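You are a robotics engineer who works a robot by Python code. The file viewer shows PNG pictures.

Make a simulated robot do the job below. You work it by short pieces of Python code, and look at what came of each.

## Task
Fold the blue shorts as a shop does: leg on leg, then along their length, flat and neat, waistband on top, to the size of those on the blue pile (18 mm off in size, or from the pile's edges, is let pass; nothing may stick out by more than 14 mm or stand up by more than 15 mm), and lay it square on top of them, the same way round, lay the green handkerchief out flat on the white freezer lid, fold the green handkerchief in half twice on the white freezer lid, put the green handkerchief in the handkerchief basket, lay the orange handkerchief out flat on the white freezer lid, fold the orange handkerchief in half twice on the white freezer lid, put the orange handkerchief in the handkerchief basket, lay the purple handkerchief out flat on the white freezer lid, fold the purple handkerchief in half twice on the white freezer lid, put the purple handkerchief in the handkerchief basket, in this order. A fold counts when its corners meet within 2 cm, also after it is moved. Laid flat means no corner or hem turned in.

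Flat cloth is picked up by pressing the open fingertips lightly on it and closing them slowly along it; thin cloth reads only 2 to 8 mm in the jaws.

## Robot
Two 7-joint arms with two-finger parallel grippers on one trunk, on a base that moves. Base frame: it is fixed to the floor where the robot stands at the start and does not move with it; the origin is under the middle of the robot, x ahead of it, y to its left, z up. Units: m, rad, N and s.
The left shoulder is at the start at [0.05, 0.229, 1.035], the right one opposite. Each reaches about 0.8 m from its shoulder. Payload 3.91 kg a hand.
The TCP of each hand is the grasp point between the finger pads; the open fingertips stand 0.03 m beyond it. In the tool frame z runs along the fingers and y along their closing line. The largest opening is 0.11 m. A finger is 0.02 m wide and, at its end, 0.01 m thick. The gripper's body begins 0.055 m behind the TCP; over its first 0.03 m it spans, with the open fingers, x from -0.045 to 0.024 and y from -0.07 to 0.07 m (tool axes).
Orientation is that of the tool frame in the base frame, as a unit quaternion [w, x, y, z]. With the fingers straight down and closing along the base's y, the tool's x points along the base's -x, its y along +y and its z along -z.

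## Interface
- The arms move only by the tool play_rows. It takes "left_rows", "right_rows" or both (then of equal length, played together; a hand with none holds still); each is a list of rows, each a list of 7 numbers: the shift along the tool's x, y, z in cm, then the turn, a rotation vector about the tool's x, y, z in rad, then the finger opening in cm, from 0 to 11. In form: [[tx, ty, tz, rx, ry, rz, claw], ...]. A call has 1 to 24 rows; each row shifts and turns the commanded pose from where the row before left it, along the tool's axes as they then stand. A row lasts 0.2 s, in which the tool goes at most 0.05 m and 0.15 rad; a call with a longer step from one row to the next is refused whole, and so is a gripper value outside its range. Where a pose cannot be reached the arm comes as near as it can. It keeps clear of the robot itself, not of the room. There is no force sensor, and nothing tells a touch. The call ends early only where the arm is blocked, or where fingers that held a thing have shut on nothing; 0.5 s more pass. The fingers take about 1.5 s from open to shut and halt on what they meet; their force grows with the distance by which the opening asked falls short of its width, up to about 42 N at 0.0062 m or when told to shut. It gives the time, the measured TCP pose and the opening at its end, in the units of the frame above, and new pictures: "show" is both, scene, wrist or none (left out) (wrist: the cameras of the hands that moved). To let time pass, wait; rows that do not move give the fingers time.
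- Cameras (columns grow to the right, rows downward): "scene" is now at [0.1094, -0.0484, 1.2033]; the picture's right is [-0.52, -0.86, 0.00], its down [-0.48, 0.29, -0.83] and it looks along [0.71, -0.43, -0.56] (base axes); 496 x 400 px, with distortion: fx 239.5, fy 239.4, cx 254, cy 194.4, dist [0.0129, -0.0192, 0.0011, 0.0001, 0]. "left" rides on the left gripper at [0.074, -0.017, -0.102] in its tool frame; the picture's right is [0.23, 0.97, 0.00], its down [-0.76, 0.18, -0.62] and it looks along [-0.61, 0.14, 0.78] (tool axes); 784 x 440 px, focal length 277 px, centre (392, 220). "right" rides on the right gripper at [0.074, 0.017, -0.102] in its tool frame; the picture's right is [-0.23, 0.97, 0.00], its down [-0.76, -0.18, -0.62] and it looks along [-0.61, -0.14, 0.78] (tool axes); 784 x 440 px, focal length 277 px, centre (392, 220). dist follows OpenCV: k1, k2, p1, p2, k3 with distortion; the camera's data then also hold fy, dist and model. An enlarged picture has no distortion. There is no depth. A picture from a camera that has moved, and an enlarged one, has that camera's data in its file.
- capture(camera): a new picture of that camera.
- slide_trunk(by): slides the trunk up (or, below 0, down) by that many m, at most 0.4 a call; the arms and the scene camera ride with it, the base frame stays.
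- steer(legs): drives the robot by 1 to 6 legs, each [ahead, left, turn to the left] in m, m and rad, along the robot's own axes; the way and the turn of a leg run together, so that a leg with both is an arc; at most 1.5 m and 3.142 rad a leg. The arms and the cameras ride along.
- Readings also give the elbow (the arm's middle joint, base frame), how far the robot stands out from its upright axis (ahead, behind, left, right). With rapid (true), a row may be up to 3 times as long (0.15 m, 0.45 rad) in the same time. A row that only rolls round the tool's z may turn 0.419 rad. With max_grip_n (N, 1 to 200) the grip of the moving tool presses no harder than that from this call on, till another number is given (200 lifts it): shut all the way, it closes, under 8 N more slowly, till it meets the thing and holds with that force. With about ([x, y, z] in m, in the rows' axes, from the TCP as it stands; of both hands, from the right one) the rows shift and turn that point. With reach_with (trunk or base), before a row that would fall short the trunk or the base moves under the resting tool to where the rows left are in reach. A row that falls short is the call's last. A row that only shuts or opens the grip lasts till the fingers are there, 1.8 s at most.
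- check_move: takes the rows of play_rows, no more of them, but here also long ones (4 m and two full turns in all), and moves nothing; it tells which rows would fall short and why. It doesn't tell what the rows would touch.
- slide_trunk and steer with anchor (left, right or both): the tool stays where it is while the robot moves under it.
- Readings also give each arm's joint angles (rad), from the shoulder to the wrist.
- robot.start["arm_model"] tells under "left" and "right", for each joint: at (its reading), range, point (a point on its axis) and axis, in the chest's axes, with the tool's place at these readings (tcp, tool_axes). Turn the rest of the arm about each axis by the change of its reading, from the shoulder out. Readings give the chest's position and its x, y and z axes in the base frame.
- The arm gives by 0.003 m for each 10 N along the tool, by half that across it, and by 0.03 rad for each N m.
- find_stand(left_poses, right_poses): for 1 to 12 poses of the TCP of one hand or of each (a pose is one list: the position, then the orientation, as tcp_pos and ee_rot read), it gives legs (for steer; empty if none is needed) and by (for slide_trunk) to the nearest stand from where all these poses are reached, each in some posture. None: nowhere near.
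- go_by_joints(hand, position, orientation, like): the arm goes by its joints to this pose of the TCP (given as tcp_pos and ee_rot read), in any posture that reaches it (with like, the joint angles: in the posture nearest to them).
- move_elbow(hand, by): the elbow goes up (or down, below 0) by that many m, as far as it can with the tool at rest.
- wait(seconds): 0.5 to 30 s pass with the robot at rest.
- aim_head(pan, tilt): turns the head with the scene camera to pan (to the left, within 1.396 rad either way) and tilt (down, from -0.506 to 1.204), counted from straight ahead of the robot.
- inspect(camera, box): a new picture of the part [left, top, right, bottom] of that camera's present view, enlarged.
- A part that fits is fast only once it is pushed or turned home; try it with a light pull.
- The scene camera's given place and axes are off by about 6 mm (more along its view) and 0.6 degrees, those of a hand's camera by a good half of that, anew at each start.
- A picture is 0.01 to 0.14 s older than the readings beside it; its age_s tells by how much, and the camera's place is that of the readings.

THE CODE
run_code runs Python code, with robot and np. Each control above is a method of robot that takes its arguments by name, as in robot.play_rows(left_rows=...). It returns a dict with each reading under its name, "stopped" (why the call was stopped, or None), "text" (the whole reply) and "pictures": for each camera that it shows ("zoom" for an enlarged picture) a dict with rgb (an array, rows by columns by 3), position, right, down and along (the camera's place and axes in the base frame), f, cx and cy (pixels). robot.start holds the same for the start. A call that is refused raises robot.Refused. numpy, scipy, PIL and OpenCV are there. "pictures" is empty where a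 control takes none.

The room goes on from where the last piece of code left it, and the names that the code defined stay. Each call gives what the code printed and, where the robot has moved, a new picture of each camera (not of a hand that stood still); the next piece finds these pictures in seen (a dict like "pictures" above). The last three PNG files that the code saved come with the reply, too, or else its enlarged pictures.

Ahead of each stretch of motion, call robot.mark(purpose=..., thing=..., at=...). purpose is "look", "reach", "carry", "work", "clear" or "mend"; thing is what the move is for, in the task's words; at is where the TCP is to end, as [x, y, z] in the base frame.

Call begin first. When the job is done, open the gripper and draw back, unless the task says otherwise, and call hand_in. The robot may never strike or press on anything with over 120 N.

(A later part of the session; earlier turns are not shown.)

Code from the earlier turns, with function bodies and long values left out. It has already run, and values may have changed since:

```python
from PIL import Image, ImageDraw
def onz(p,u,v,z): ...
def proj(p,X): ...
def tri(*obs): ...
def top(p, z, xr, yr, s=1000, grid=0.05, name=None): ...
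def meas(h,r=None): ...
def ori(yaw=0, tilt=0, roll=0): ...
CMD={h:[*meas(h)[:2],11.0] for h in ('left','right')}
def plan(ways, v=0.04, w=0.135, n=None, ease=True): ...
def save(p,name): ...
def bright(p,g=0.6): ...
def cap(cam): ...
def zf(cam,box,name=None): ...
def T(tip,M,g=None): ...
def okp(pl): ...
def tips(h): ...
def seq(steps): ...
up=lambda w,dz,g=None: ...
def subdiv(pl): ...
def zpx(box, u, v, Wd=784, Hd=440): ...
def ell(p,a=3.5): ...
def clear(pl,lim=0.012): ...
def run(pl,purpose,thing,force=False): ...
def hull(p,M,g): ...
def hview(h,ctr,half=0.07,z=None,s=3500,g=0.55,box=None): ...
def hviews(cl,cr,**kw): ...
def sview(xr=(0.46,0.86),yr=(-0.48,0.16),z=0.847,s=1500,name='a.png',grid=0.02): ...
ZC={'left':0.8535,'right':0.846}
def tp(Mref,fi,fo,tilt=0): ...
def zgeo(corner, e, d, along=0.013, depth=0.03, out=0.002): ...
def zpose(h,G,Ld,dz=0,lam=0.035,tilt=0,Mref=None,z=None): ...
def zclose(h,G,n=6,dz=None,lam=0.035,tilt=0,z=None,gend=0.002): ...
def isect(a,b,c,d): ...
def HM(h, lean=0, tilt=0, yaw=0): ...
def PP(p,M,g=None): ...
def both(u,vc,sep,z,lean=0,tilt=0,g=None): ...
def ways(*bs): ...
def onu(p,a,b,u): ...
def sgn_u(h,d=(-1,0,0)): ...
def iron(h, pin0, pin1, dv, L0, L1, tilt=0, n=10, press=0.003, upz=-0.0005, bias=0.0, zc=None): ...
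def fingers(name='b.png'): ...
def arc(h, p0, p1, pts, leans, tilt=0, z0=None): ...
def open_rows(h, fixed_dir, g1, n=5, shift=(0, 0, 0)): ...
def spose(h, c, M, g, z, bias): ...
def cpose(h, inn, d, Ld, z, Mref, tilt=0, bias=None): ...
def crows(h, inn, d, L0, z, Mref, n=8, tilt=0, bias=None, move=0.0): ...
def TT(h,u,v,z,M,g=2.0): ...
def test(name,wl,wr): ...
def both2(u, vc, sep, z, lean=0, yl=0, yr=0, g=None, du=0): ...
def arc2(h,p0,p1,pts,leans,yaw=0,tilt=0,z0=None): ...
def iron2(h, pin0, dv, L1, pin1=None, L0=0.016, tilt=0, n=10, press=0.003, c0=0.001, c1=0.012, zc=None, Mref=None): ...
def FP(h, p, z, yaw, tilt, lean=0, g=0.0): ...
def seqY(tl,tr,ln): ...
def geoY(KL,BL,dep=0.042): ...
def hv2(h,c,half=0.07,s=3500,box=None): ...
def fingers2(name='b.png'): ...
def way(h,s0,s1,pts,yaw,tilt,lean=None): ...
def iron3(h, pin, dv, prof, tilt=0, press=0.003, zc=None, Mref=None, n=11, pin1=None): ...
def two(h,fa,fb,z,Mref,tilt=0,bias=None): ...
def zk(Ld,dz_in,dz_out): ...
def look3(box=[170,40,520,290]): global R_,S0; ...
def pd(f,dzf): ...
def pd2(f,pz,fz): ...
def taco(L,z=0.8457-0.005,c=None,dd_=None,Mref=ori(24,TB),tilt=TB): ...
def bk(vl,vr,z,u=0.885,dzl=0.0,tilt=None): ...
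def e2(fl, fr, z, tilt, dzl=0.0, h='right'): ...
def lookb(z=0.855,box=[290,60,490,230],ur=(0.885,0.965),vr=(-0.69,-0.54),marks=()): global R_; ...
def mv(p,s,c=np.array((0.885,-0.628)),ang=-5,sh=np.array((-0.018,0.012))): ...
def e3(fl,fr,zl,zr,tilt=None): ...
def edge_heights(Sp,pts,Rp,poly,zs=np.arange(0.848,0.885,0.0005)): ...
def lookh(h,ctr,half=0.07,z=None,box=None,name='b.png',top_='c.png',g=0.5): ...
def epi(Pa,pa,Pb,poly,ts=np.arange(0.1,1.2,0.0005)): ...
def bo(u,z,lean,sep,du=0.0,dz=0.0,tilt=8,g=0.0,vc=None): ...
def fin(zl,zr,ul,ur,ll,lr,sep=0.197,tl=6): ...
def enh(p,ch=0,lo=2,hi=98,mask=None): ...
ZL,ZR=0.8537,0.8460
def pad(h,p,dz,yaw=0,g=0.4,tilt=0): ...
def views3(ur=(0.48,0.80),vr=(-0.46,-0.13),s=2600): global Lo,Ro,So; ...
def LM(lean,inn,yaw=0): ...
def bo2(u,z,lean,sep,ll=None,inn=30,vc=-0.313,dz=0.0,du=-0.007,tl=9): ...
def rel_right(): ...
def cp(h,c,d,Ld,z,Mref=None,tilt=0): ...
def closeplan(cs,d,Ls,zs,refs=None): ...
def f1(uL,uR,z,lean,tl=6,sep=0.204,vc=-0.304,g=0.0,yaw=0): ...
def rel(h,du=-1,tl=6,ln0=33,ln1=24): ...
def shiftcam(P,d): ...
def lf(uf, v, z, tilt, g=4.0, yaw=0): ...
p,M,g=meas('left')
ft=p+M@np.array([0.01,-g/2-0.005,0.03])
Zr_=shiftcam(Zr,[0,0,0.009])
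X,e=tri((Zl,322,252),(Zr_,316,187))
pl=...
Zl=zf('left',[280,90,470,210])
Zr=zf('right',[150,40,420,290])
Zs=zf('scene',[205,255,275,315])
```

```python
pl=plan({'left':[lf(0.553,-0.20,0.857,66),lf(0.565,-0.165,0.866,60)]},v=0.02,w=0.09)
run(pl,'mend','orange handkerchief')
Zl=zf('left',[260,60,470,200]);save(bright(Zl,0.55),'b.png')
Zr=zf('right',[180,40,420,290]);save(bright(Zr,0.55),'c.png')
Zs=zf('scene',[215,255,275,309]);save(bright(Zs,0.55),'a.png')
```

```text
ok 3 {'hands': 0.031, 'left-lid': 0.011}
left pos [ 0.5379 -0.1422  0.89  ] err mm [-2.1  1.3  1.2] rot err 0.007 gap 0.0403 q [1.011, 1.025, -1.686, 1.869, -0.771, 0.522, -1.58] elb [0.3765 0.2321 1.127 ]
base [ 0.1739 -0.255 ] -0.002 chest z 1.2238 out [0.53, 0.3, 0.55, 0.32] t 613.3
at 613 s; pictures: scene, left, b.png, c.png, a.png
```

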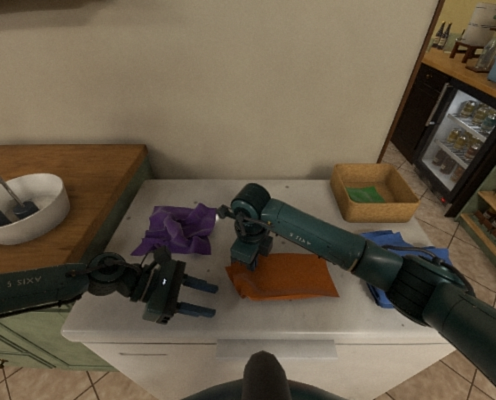

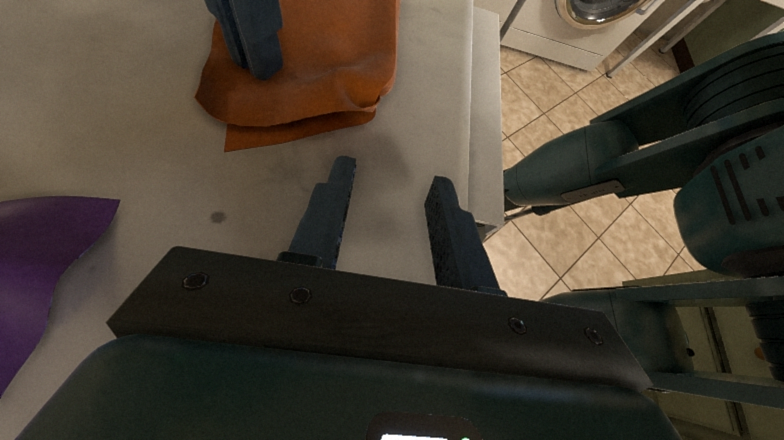

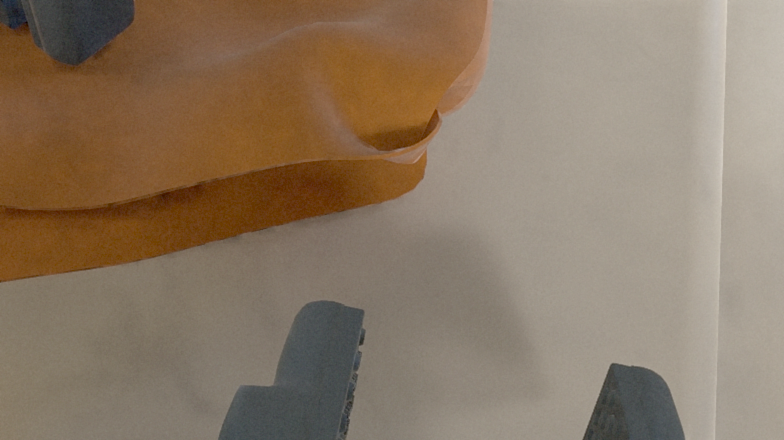

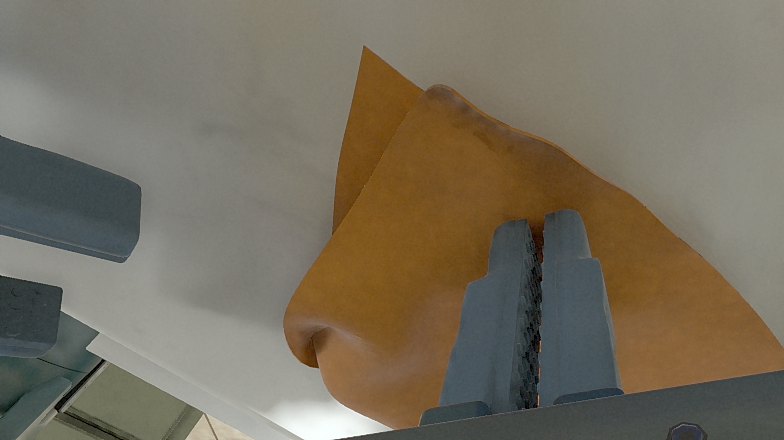

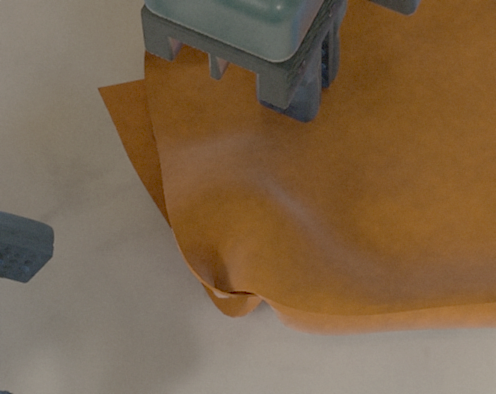

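```python
R0=tuple(CMD['right']);print(ZC)
rows=iron3('right',(0.548,-0.283),(0.10,1),[(0.016,0.0008),(0.035,0.004),(0.06,0.005),(0.105,0.006)],zc=0.8455,Mref=ori(0,0),press=0.003,n=12)
st=[({'right':[up(R0,0.025),up(rows[0],0.04),up(rows[0],0.012)]},dict(v=0.03)),({'right':[up(rows[0],0.004),rows[0]]},dict(raw=True))]
pl=seq(st+[({'right':rows[1:]},dict(raw=True))]);print(okp(pl),clear(pl))
pl=seq(st+[({'right':rows[1:5]},dict(raw=True))]);run(pl,'mend','orange handkerchief')
Zl=zf('left',[260,20,470,180]);save(bright(Zl,0.55),'b.png')
Zr=zf('right',[220,60,520,290]);save(bright(Zr,0.55),'c.png')
Zs=zf('scene',[215,255,285,315]);save(bright(Zs,0.55),'a.png')
```

```text
{'left': 0.8535, 'right': 0.847}
ok {'hands': 0.013}
ok 18 {'hands': 0.052}
right pos [ 0.5503 -0.2651  0.8783] err mm [ 0.3 -1.7  3.1] rot err 0.012 gap 0.036 q [0.808, 0.328, -1.216, 1.805, -2.246, 1.669, 1.37] elb [ 0.4455 -0.5625  1.0219]
base [ 0.1739 -0.2551] -0.003 chest z 1.2239 out [0.47, 0.3, 0.55, 0.37] t 617.2
at 617 s; pictures: scene, right, b.png, c.png, a.png
```

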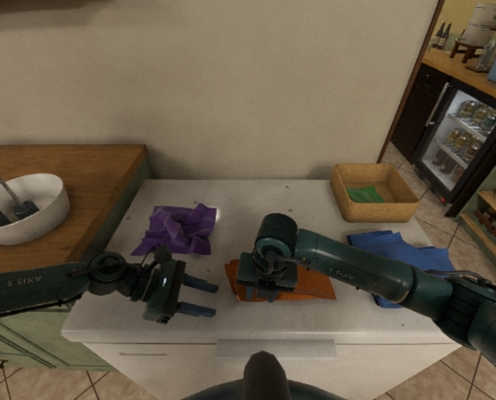

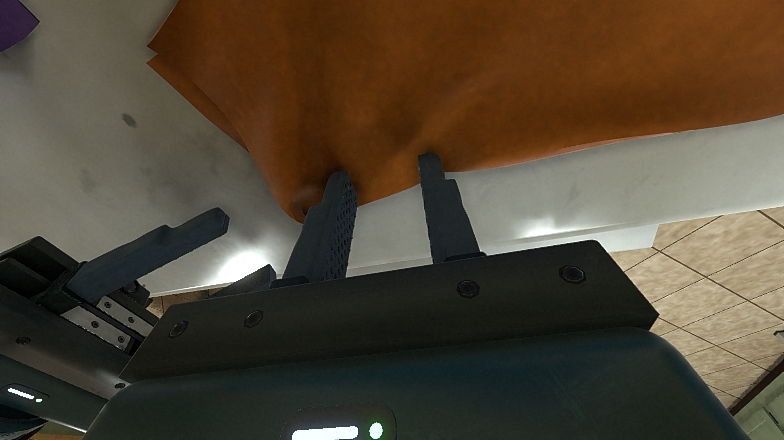

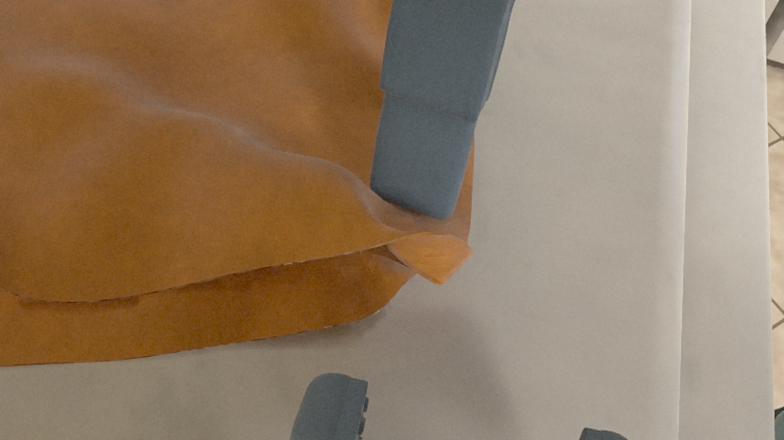

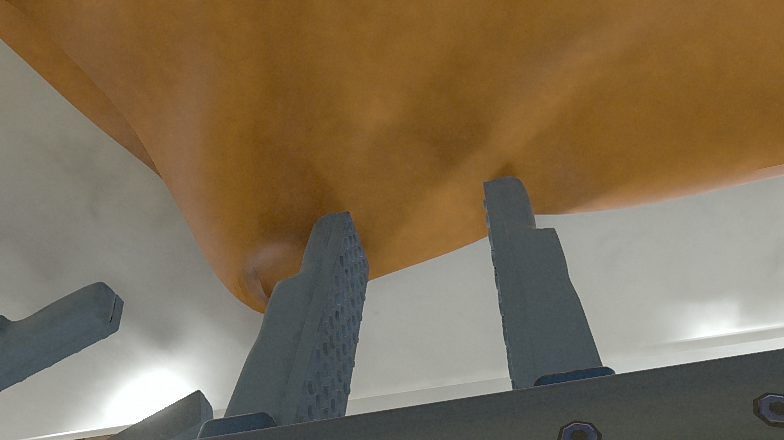

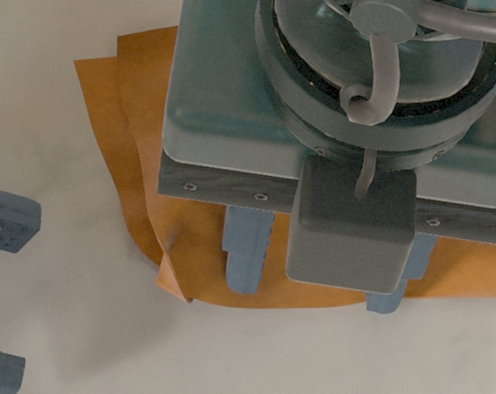

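```python
rr=rows[5:12];L0=tuple(CMD['left'])
pl={'right':rr,'left':[(L0[0]+np.array([0.003,0.022,0.004])*min(1,(i+1)/4),L0[1],4.0) for i in range(len(rr))]}
run(pl,'mend','orange handkerchief')
Zl=zf('left',[260,20,470,180]);save(bright(Zl,0.55),'b.png')
Zr=zf('right',[160,30,520,290]);save(bright(Zr,0.55),'c.png')
Zs=zf('scene',[210,255,285,315]);save(bright(Zs,0.55),'a.png')
```

```text
ok 7 {'hands': 0.039}
right pos [ 0.5531 -0.239   0.8789] err mm [ 0.5 -2.5  2.8] rot err 0.011 gap 0.0879 q [0.84, 0.227, -1.244, 1.717, -2.262, 1.705, 1.396] elb [ 0.4566 -0.531   1.0241]
left pos [ 0.541  -0.1206  0.8942] err mm [-2.   1.   1.4] rot err 0.007 gap 0.0403 q [0.995, 1.073, -1.649, 1.855, -0.737, 0.583, -1.625] elb [0.3649 0.2408 1.133 ]
base [ 0.1739 -0.2551] -0.003 chest z 1.2239 out [0.48, 0.3, 0.56, 0.34] t 618.8
at 619 s; pictures: scene, right, left, b.png, c.png, a.png
```

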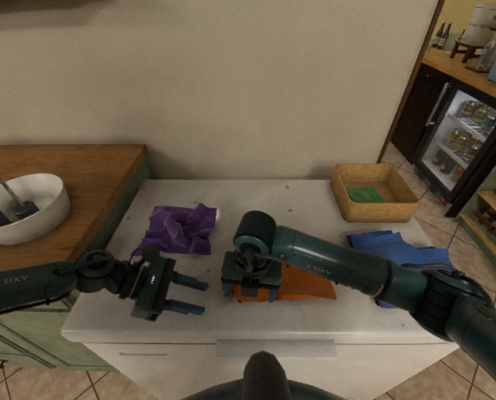

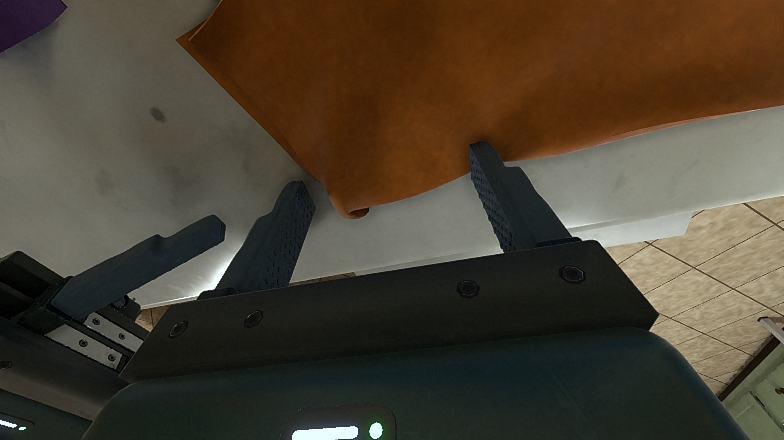

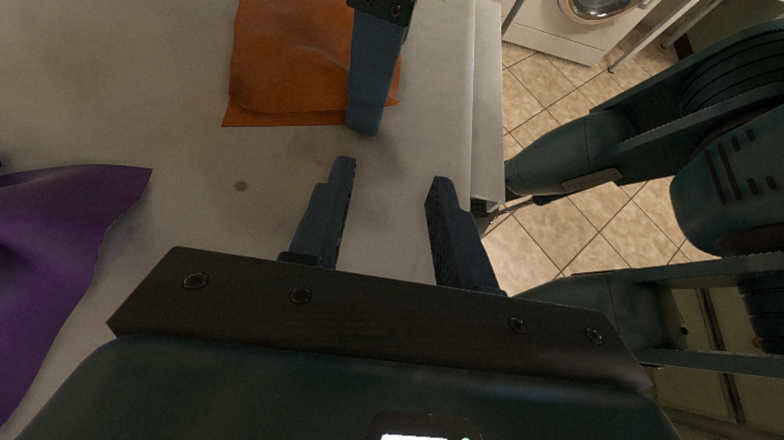

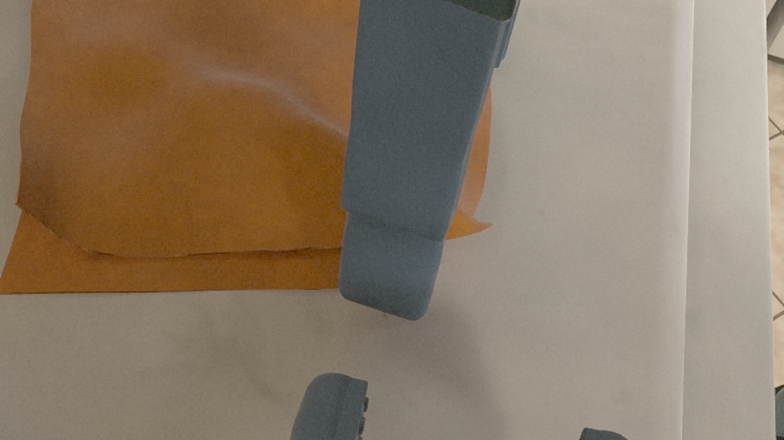

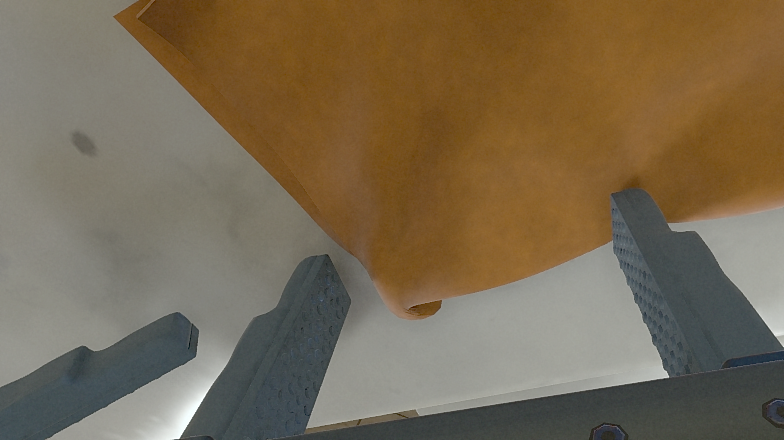

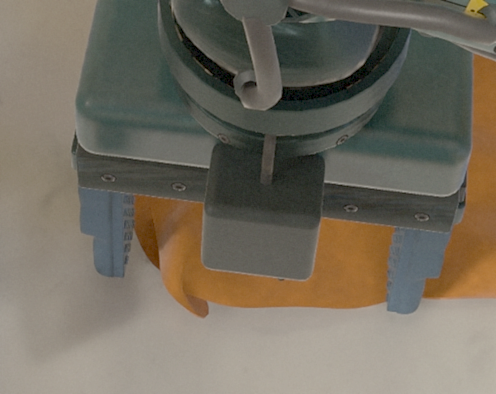

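```python
Zr2=zf('right',[310,160,400,235]);save(bright(Zr2,0.5),'c.png')
Zs2=zf('scene',[225,280,255,310]);save(bright(Zs2,0.5),'a.png')
Zl2=zf('left',[360,70,420,125]);save(bright(Zl2,0.5),'b.png')
print(tips('right'))
Zs_r=shiftcam(Zs,[0.003,0.003,-0.001])
print('E',tri((Zr,441,305),(Zs_r,207,316)),'bend',tri((Zr,400,318),(Zs_r,175,297)))
for q in [(450,298),(500,285),(560,265),(610,243)]: print(onz(Zr,*q,0.849))
```

```text
(array([ 0.5582, -0.1886,  0.8518]), array([ 0.5486, -0.2859,  0.8461]))
E (array([ 0.5372, -0.2208,  0.85  ]), [0.0003, 0.0003]) bend (array([ 0.5408, -0.2093,  0.8574]), [0.0013, 0.0013])
[ 0.5386 -0.2243  0.849 ]
[ 0.5389 -0.2425  0.849 ]
[ 0.5408 -0.2634  0.849 ]
[ 0.5443 -0.28    0.849 ]
at 619 s; pictures: c.png, a.png, b.png
```

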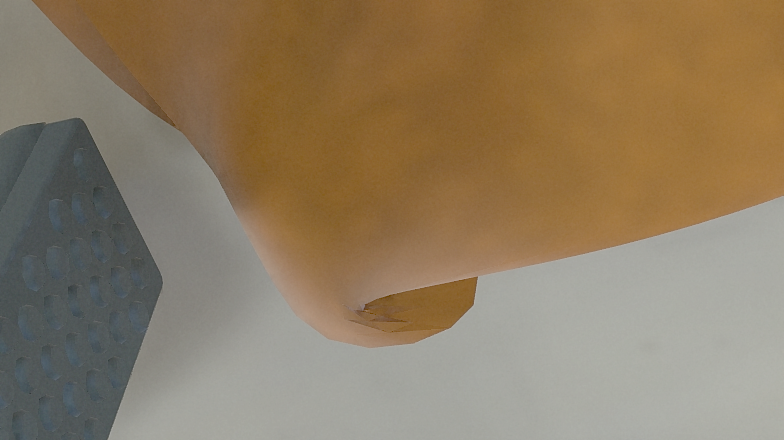

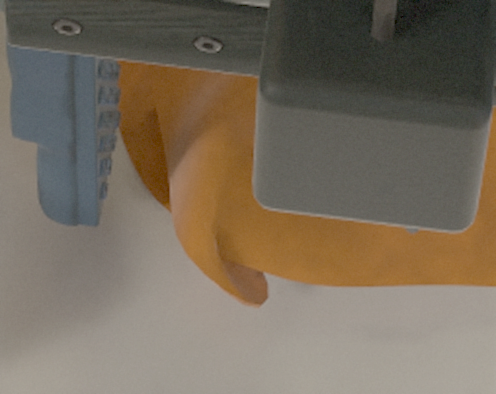

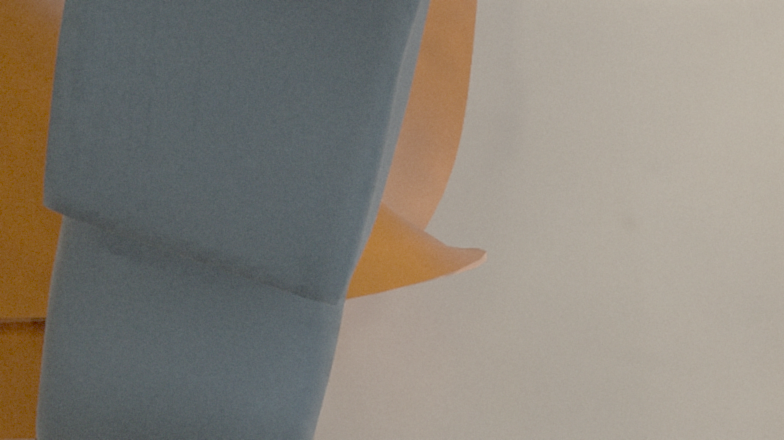

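```python
R0=tuple(CMD['right'])
pl=plan({'right':[up(R0,0.02),T((0.60,-0.30,0.90),ori(0,0),6.5),T((0.655,-0.345,0.925),ori(0,0),4.6)]},v=0.035)
run(pl,'reach','orange handkerchief')
So=sview(xr=(0.50,0.74),yr=(-0.48,-0.16),s=2800)
Zl=zf('left',[200,20,470,180]);save(bright(Zl,0.55),'b.png')
Pr=cap('right');save(bright(Pr,0.55),'c.png')
```

```text
ok 6 {'hands': 0.042}
right pos [ 0.6546 -0.3452  0.9554] err mm [-0.4 -0.2  0.4] rot err 0.004 gap 0.0461 q [1.112, 0.426, -1.185, 1.585, -1.99, 1.742, 1.037] elb [ 0.4871 -0.5917  1.1011]
base [ 0.1739 -0.255 ] -0.002 chest z 1.2233 out [0.58, 0.3, 0.56, 0.41] t 621.0
at 621 s; pictures: scene, right, a.png, b.png, c.png
```

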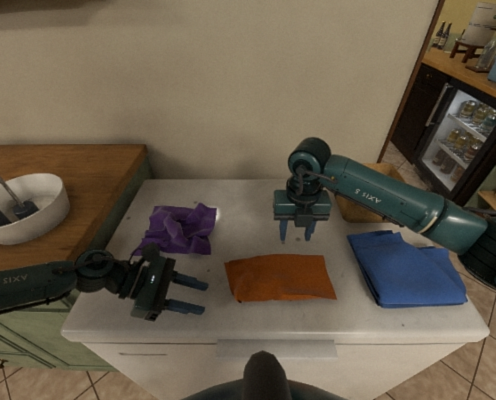

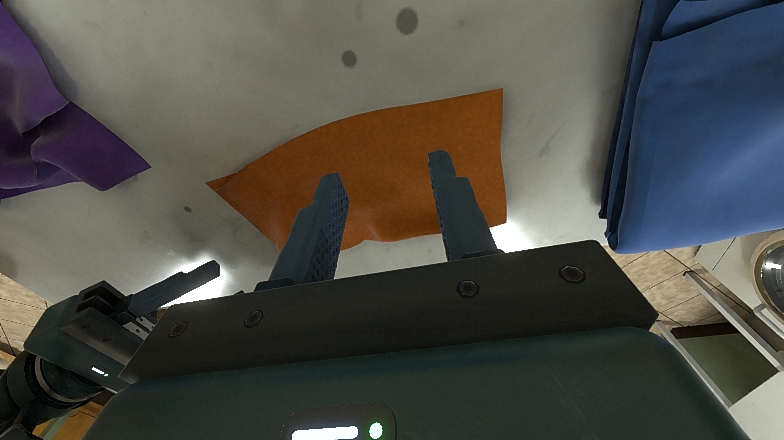

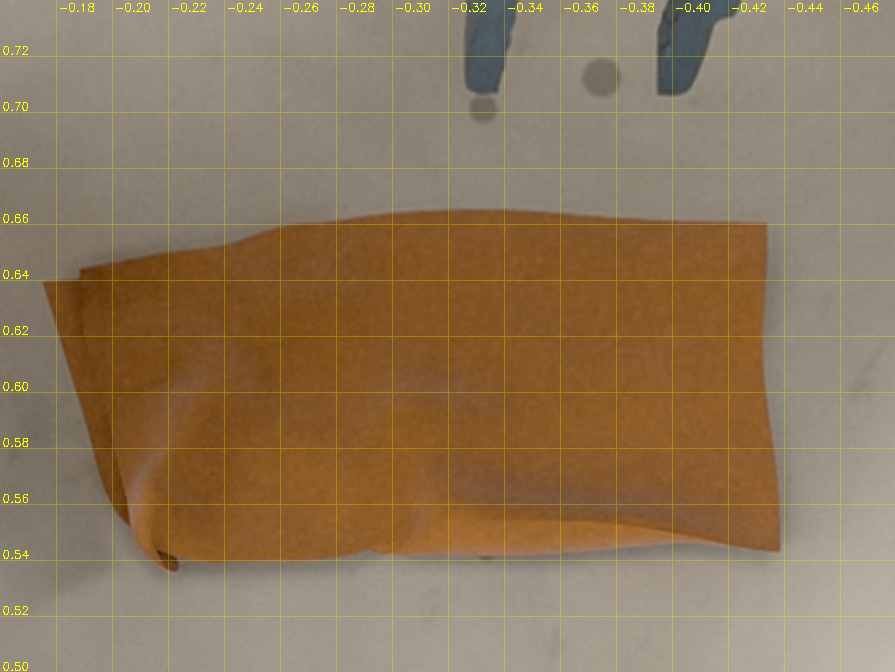

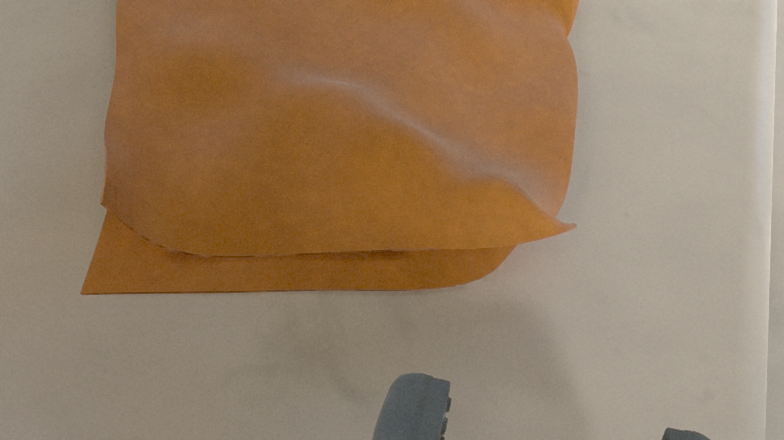

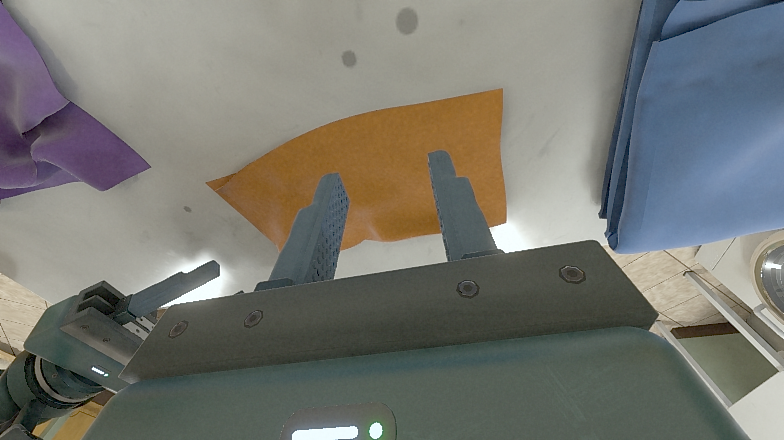

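```python
Zr=zf('right',[440,70,540,160]);save(bright(Zr,0.5),'c.png')
Zs=zf('scene',[300,245,350,305]);save(bright(Zs,0.5),'a.png')
Zr2=zf('right',[190,140,290,215]);save(bright(Zr2,0.5),'b.png')
print('FR',onz(Pr,502,89,0.848),'fold right end',onz(Pr,507,222,0.849),'NL',onz(Pr,205,182,0.846))
```

```text
FR [ 0.663  -0.4288  0.848 ] fold right end [ 0.5394 -0.4346  0.849 ] NL [ 0.6437 -0.176   0.846 ]
at 621 s; pictures: c.png, a.png, b.png
```

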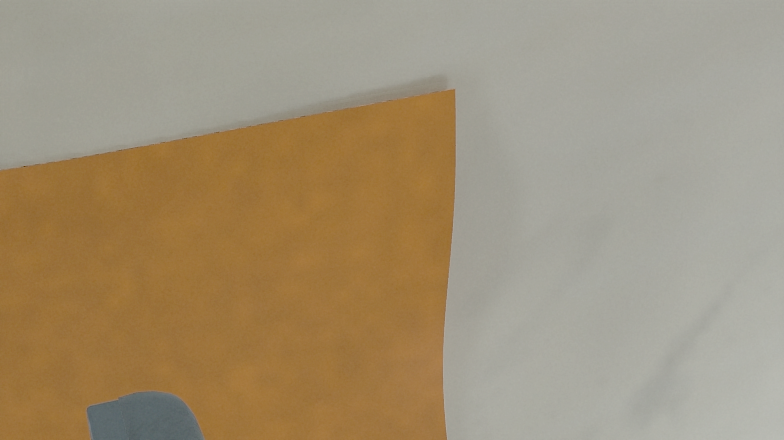

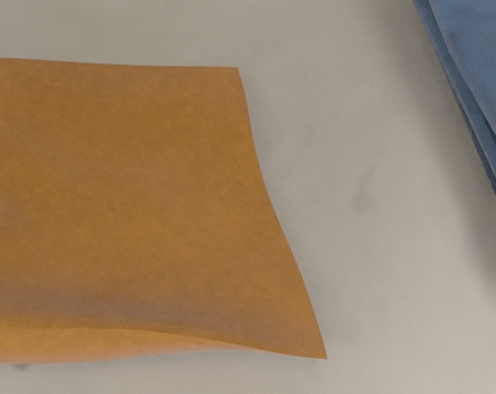

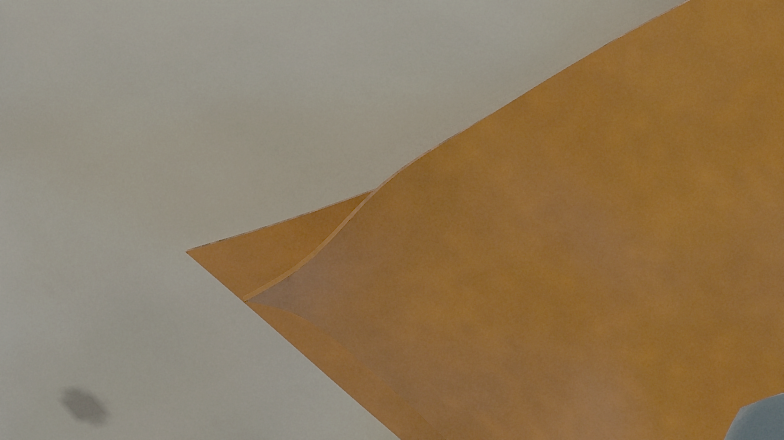

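```python
print('FL',tri((Zr2,245,300),(shiftcam(Zl,[0,0,-0.008]),102,204)))
Zh=zf('right',[195,70,515,200]);Image.fromarray(enh(Zh)).save('c.png');save(bright(Zh,0.5),'b.png')
def mask_or(P):
    a=P['rgb'].astype(int);return (a[...,0]-a[...,2]>45)&(a[...,0]>a[...,1]*1.25)
m=mask_or(Zh)
for x in range(100,740,50):
    y=np.where(m[:,x])[0]
    if len(y): print(x,y.min(),onz(Zh,x,y.min(),0.848))
print('bottom hem',onz(Zr2,186,251,0.846),onz(Zr2,280,222,0.846),onz(Zr2,375,190,0.846))
```

```text
FL (array([ 0.6402, -0.19  ,  0.8595]), [0.001, 0.001])
100 314 [ 0.6459 -0.2088  0.848 ]
150 281 [ 0.6533 -0.2324  0.848 ]
200 251 [ 0.6592 -0.254   0.848 ]
250 225 [ 0.6636 -0.2737  0.848 ]
300 202 [ 0.6669 -0.2921  0.848 ]
350 184 [ 0.6686 -0.3093  0.848 ]
400 170 [ 0.6692 -0.3255  0.848 ]
450 159 [ 0.6688 -0.341   0.848 ]
500 150 [ 0.668  -0.3561  0.848 ]
550 143 [ 0.6665 -0.3709  0.848 ]
600 134 [ 0.6657 -0.3856  0.848 ]
650 124 [ 0.6652 -0.4001  0.848 ]
700 115 [ 0.6643 -0.4142  0.848 ]
bottom hem [ 0.643  -0.1753  0.846 ] [ 0.6442 -0.1921  0.846 ] [ 0.6457 -0.209   0.846 ]
at 621 s; pictures: c.png, b.png
```

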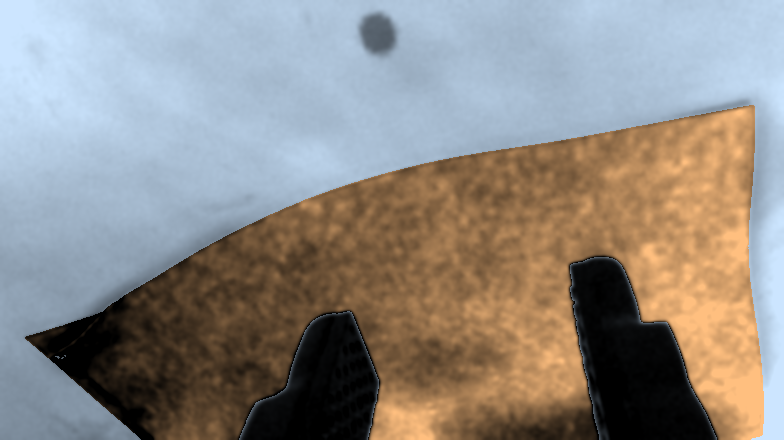

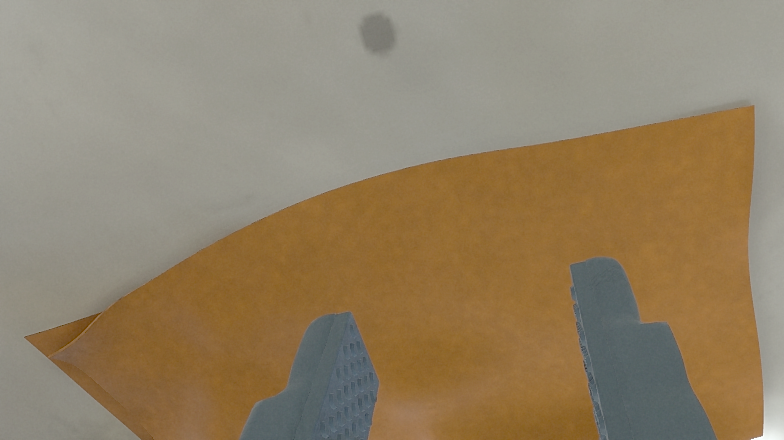

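```python
def fv(h,u,v,z,Ld,yaw=0,tilt=0,Mref=None):
    d=np.array([-np.sin(np.radians(yaw)),np.cos(np.radians(yaw))]);return cp(h,(u,v),d,Ld,z,ori(0,0) if Mref is None else Mref,tilt)
w0=fv('right',0.6728,-0.312,0.8422,0.046,2)
pl=seq([({'right':[up(w0,0.03),up(w0,0.009)]},dict(v=0.03)),({'right':[up(w0,0.003),w0]},dict(raw=True))])
run(pl,'mend','orange handkerchief')
Zr=zf('right',[300,120,500,230]);save(bright(Zr,0.5),'c.png')
```

```text
ok 5 {'hands': 0.123}
right pos [ 0.6731 -0.3121  0.8746] err mm [0.3 0.2 2.4] rot err 0.003 gap 0.0354 q [1.04, 0.286, -1.276, 1.33, -2.087, 1.564, 0.929] elb [ 0.4887 -0.5497  1.0749]
base [ 0.1739 -0.255 ] -0.002 chest z 1.2233 out [0.6, 0.3, 0.56, 0.37] t 622.8
at 623 s; pictures: scene, right, c.png
```

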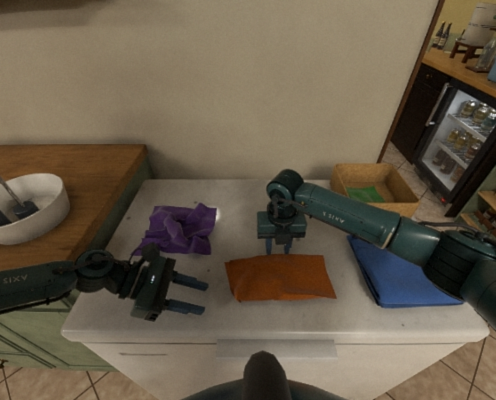

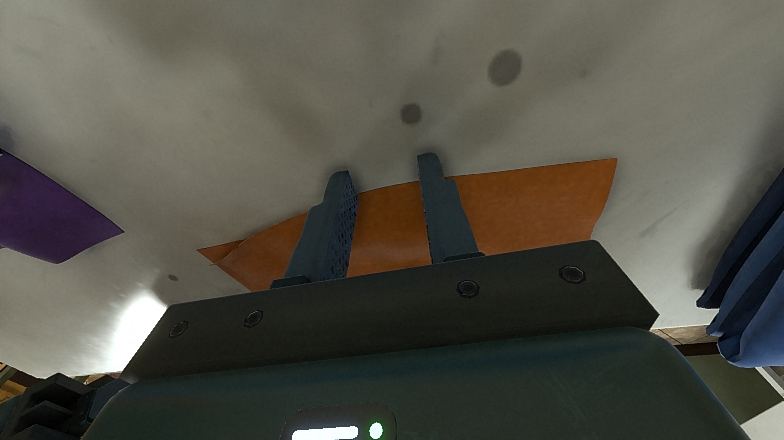

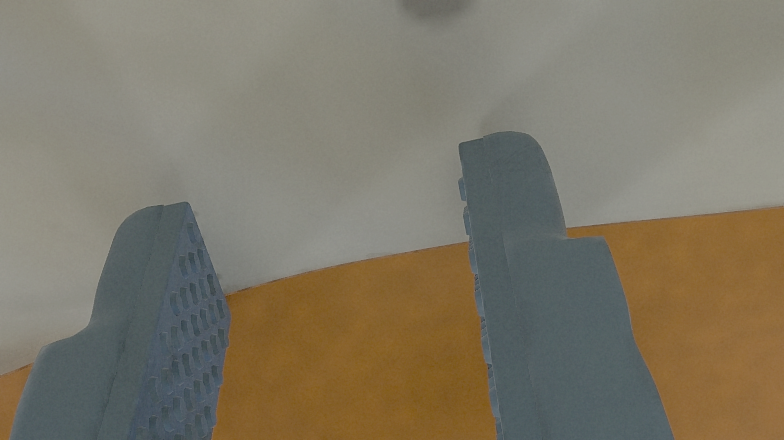

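```python
R0=tuple(CMD['right'])
pl=plan({'right':[(R0[0]+np.array([-0.001,0.012,0]),R0[1],R0[2])]},v=0.004)
run(pl,'mend','orange handkerchief')
So=sview(xr=(0.50,0.74),yr=(-0.48,-0.16),s=2800)
Zl=zf('left',[200,20,470,180]);save(bright(Zl,0.55),'b.png')
Zr=zf('right',[170,130,650,300]);save(bright(Zr,0.5),'c.png')
```

```text
ok 4 {'hands': 0.113}
right pos [ 0.672  -0.301   0.8745] err mm [ 0.2 -0.7  2.3] rot err 0.005 gap 0.0354 q [1.044, 0.258, -1.281, 1.314, -2.094, 1.566, 0.944] elb [ 0.491  -0.5415  1.075 ]
base [ 0.1739 -0.255 ] -0.002 chest z 1.2233 out [0.6, 0.3, 0.56, 0.36] t 623.9
at 624 s; pictures: scene, right, a.png, b.png, c.png
```

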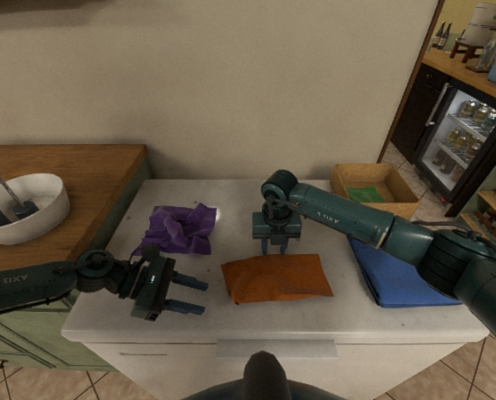

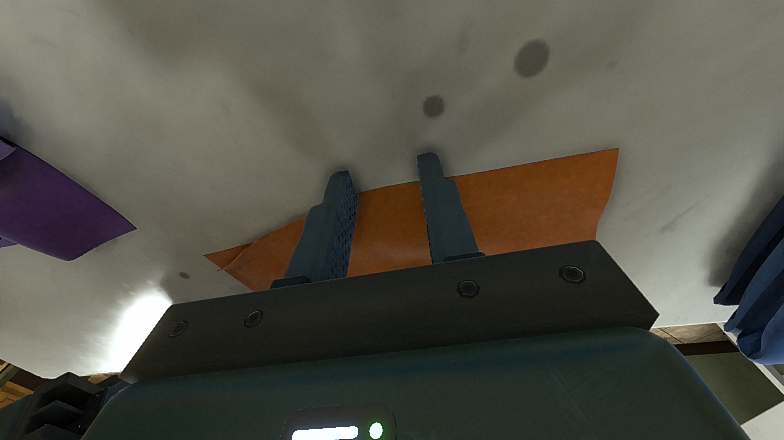

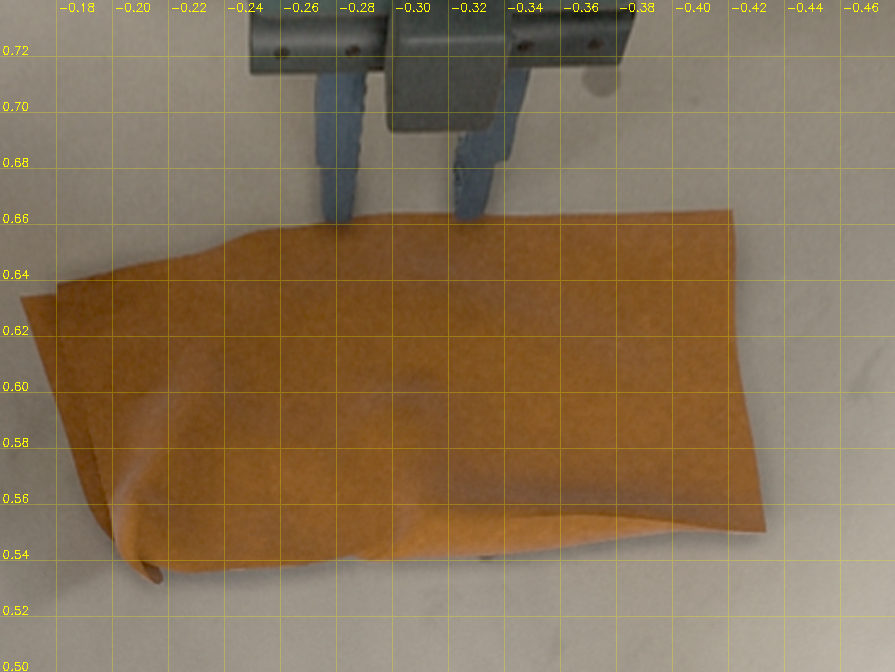

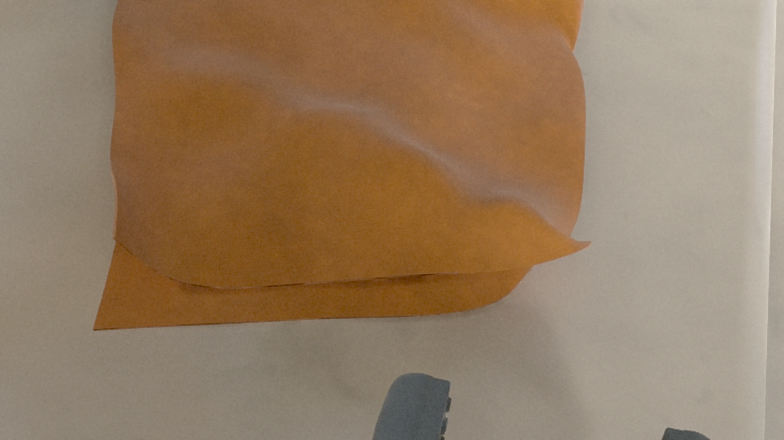

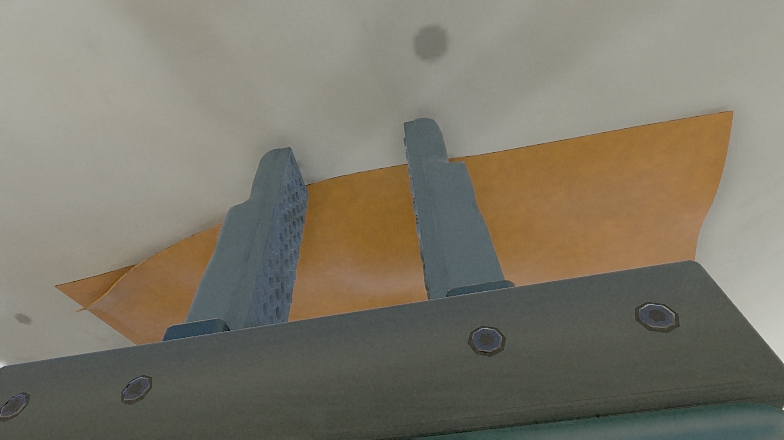

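```python
be=[onz(Zl,*q,0.8545) for q in [(94,330),(250,322),(400,316),(470,310)]];print(be)
def onef(h,p,z,yaw,g,side,lift=0.0012):
    # one finger (side=+1: the one on the left, -1: on the right; closing along v turned by yaw) at p; the other is lifted a little
    d=np.array([-np.sin(np.radians(yaw)),np.cos(np.radians(yaw))])*side;Ld=g/100+0.01
    Mref=ori(180+yaw,0) if h=='left' else ori(yaw,0)
    q=tp(Mref,(*p,z),(*(np.array(p)-d*Ld),z+lift),0);return q
w0=onef('left',(0.607,-0.1775),ZL-0.002,17,5.0,-1)
print(w0[0],w0[1][:,0],w0[2])
pl=plan({'left':[T((0.56,-0.14,0.895),ori(-112,38),4.5),T((0.59,-0.145,0.895),ori(-148,10),5.0),up(w0,0.02)]},v=0.035)
run(pl,'mend','orange handkerchief')
Zl=zf('left',[170,40,500,260]);save(bright(Zl,0.55),'b.png')
top(bright(Zl,0.55),0.8545,(0.54,0.68),(-0.24,-0.13),s=6000,grid=0.01,name='c.png');
```

```text
[array([ 0.6395, -0.1667,  0.8545]), array([ 0.609 , -0.1771,  0.8545]), array([ 0.5766, -0.1876,  0.8545]), array([ 0.5605, -0.1938,  0.8545])]
[ 0.5984 -0.1494  0.8823] [-0.9563 -0.2924 -0.    ] 5.001199880023994
ok 13 {'hands': 0.006}
left pos [ 0.5966 -0.1479  0.9038] err mm [-1.8  1.5  1.5] rot err 0.007 gap 0.051 q [1.616, 0.476, -2.047, 1.784, -1.63, 1.138, -1.536] elb [0.5102 0.104  1.2259]
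base [ 0.1739 -0.255 ] -0.002 chest z 1.2225 out [0.6, 0.3, 0.42, 0.36] t 627.0
at 627 s; pictures: scene, left, b.png, c.png
```

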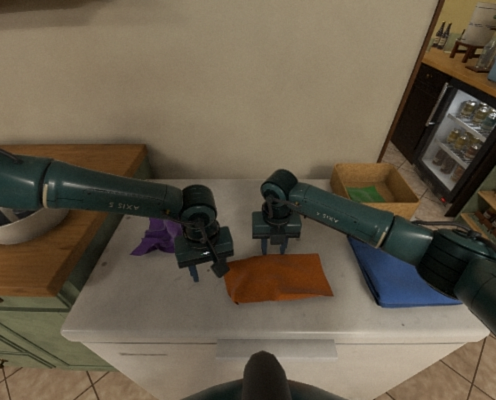

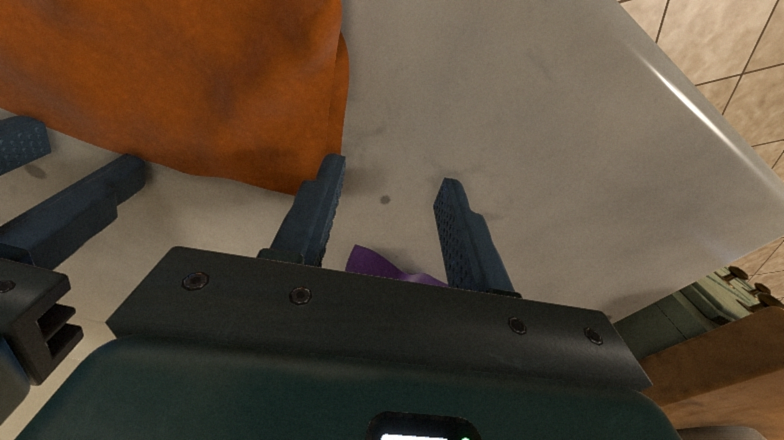

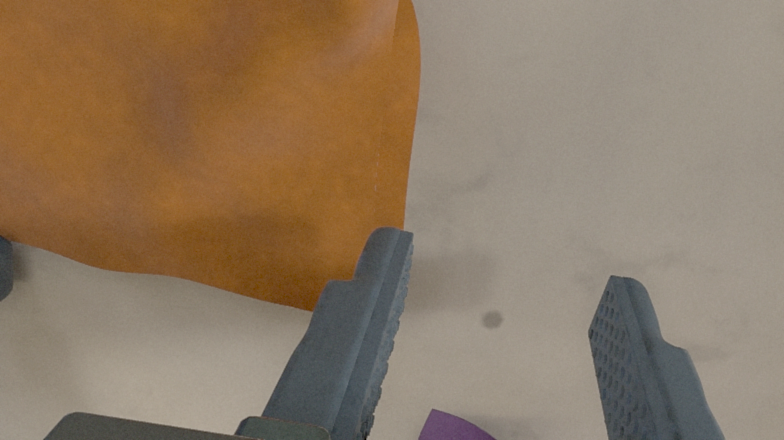

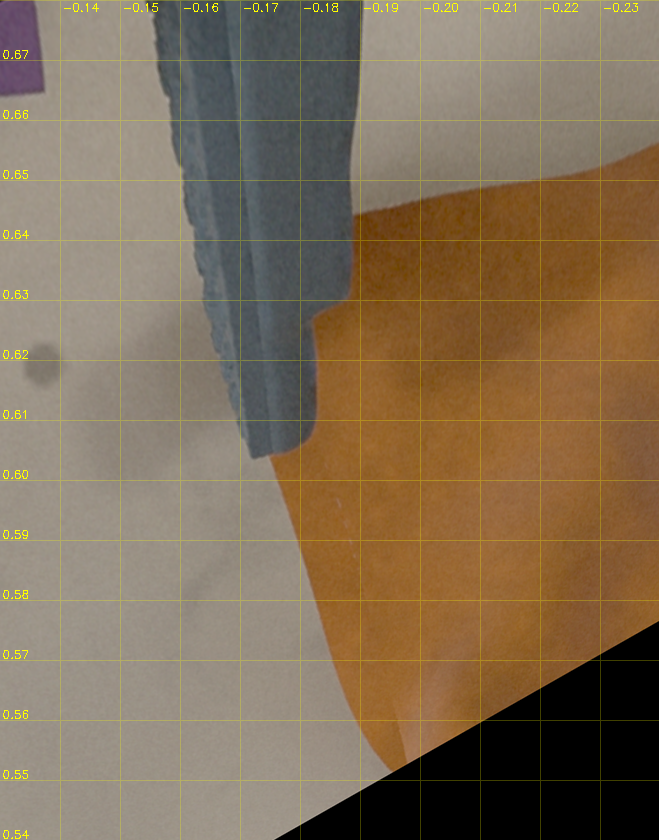

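```python
pA=np.array([0.607,-0.178]);pB=pA+np.array([0.027,-0.009])
w0=onef('left',pA,ZL-0.0032,17,9.5,-1,0.002);w1=onef('left',pB,ZL-0.0032,9,9.5,-1,0.002)
wa=onef('left',pA,ZL+0.012,17,7.5,-1,0.002)
st=[({'left':[wa,up(w0,0.009),up(w0,0.004),w0]},dict(raw=True))]
pl=seq(st+[({'left':[w1]},dict(v=0.005))]);print(okp(pl),clear(pl))
pl=seq(st+[({'left':[onef('left',(pA+pB)/2,ZL-0.0032,13,9.5,-1,0.002)]},dict(v=0.005))]);run(pl,'mend','orange handkerchief')
Zl=zf('left',[100,0,460,260]);save(bright(Zl,0.55),'b.png')
Zr=zf('right',[130,130,650,310]);save(bright(Zr,0.5),'c.png')
So=sview(xr=(0.50,0.74),yr=(-0.48,-0.14),s=2800)
```

```text
ok {'hands': 0.01}
ok 8 {'hands': 0.014}
left pos [ 0.6067 -0.1308  0.8846] err mm [-2.1  1.1  3.1] rot err 0.003 gap 0.0945 q [1.58, 0.504, -2.065, 1.737, -1.651, 1.103, -1.66] elb [0.5066 0.1113 1.2148]
base [ 0.1739 -0.255 ] -0.002 chest z 1.2226 out [0.6, 0.3, 0.43, 0.36] t 628.9
at 629 s; pictures: scene, left, b.png, c.png, a.png
```

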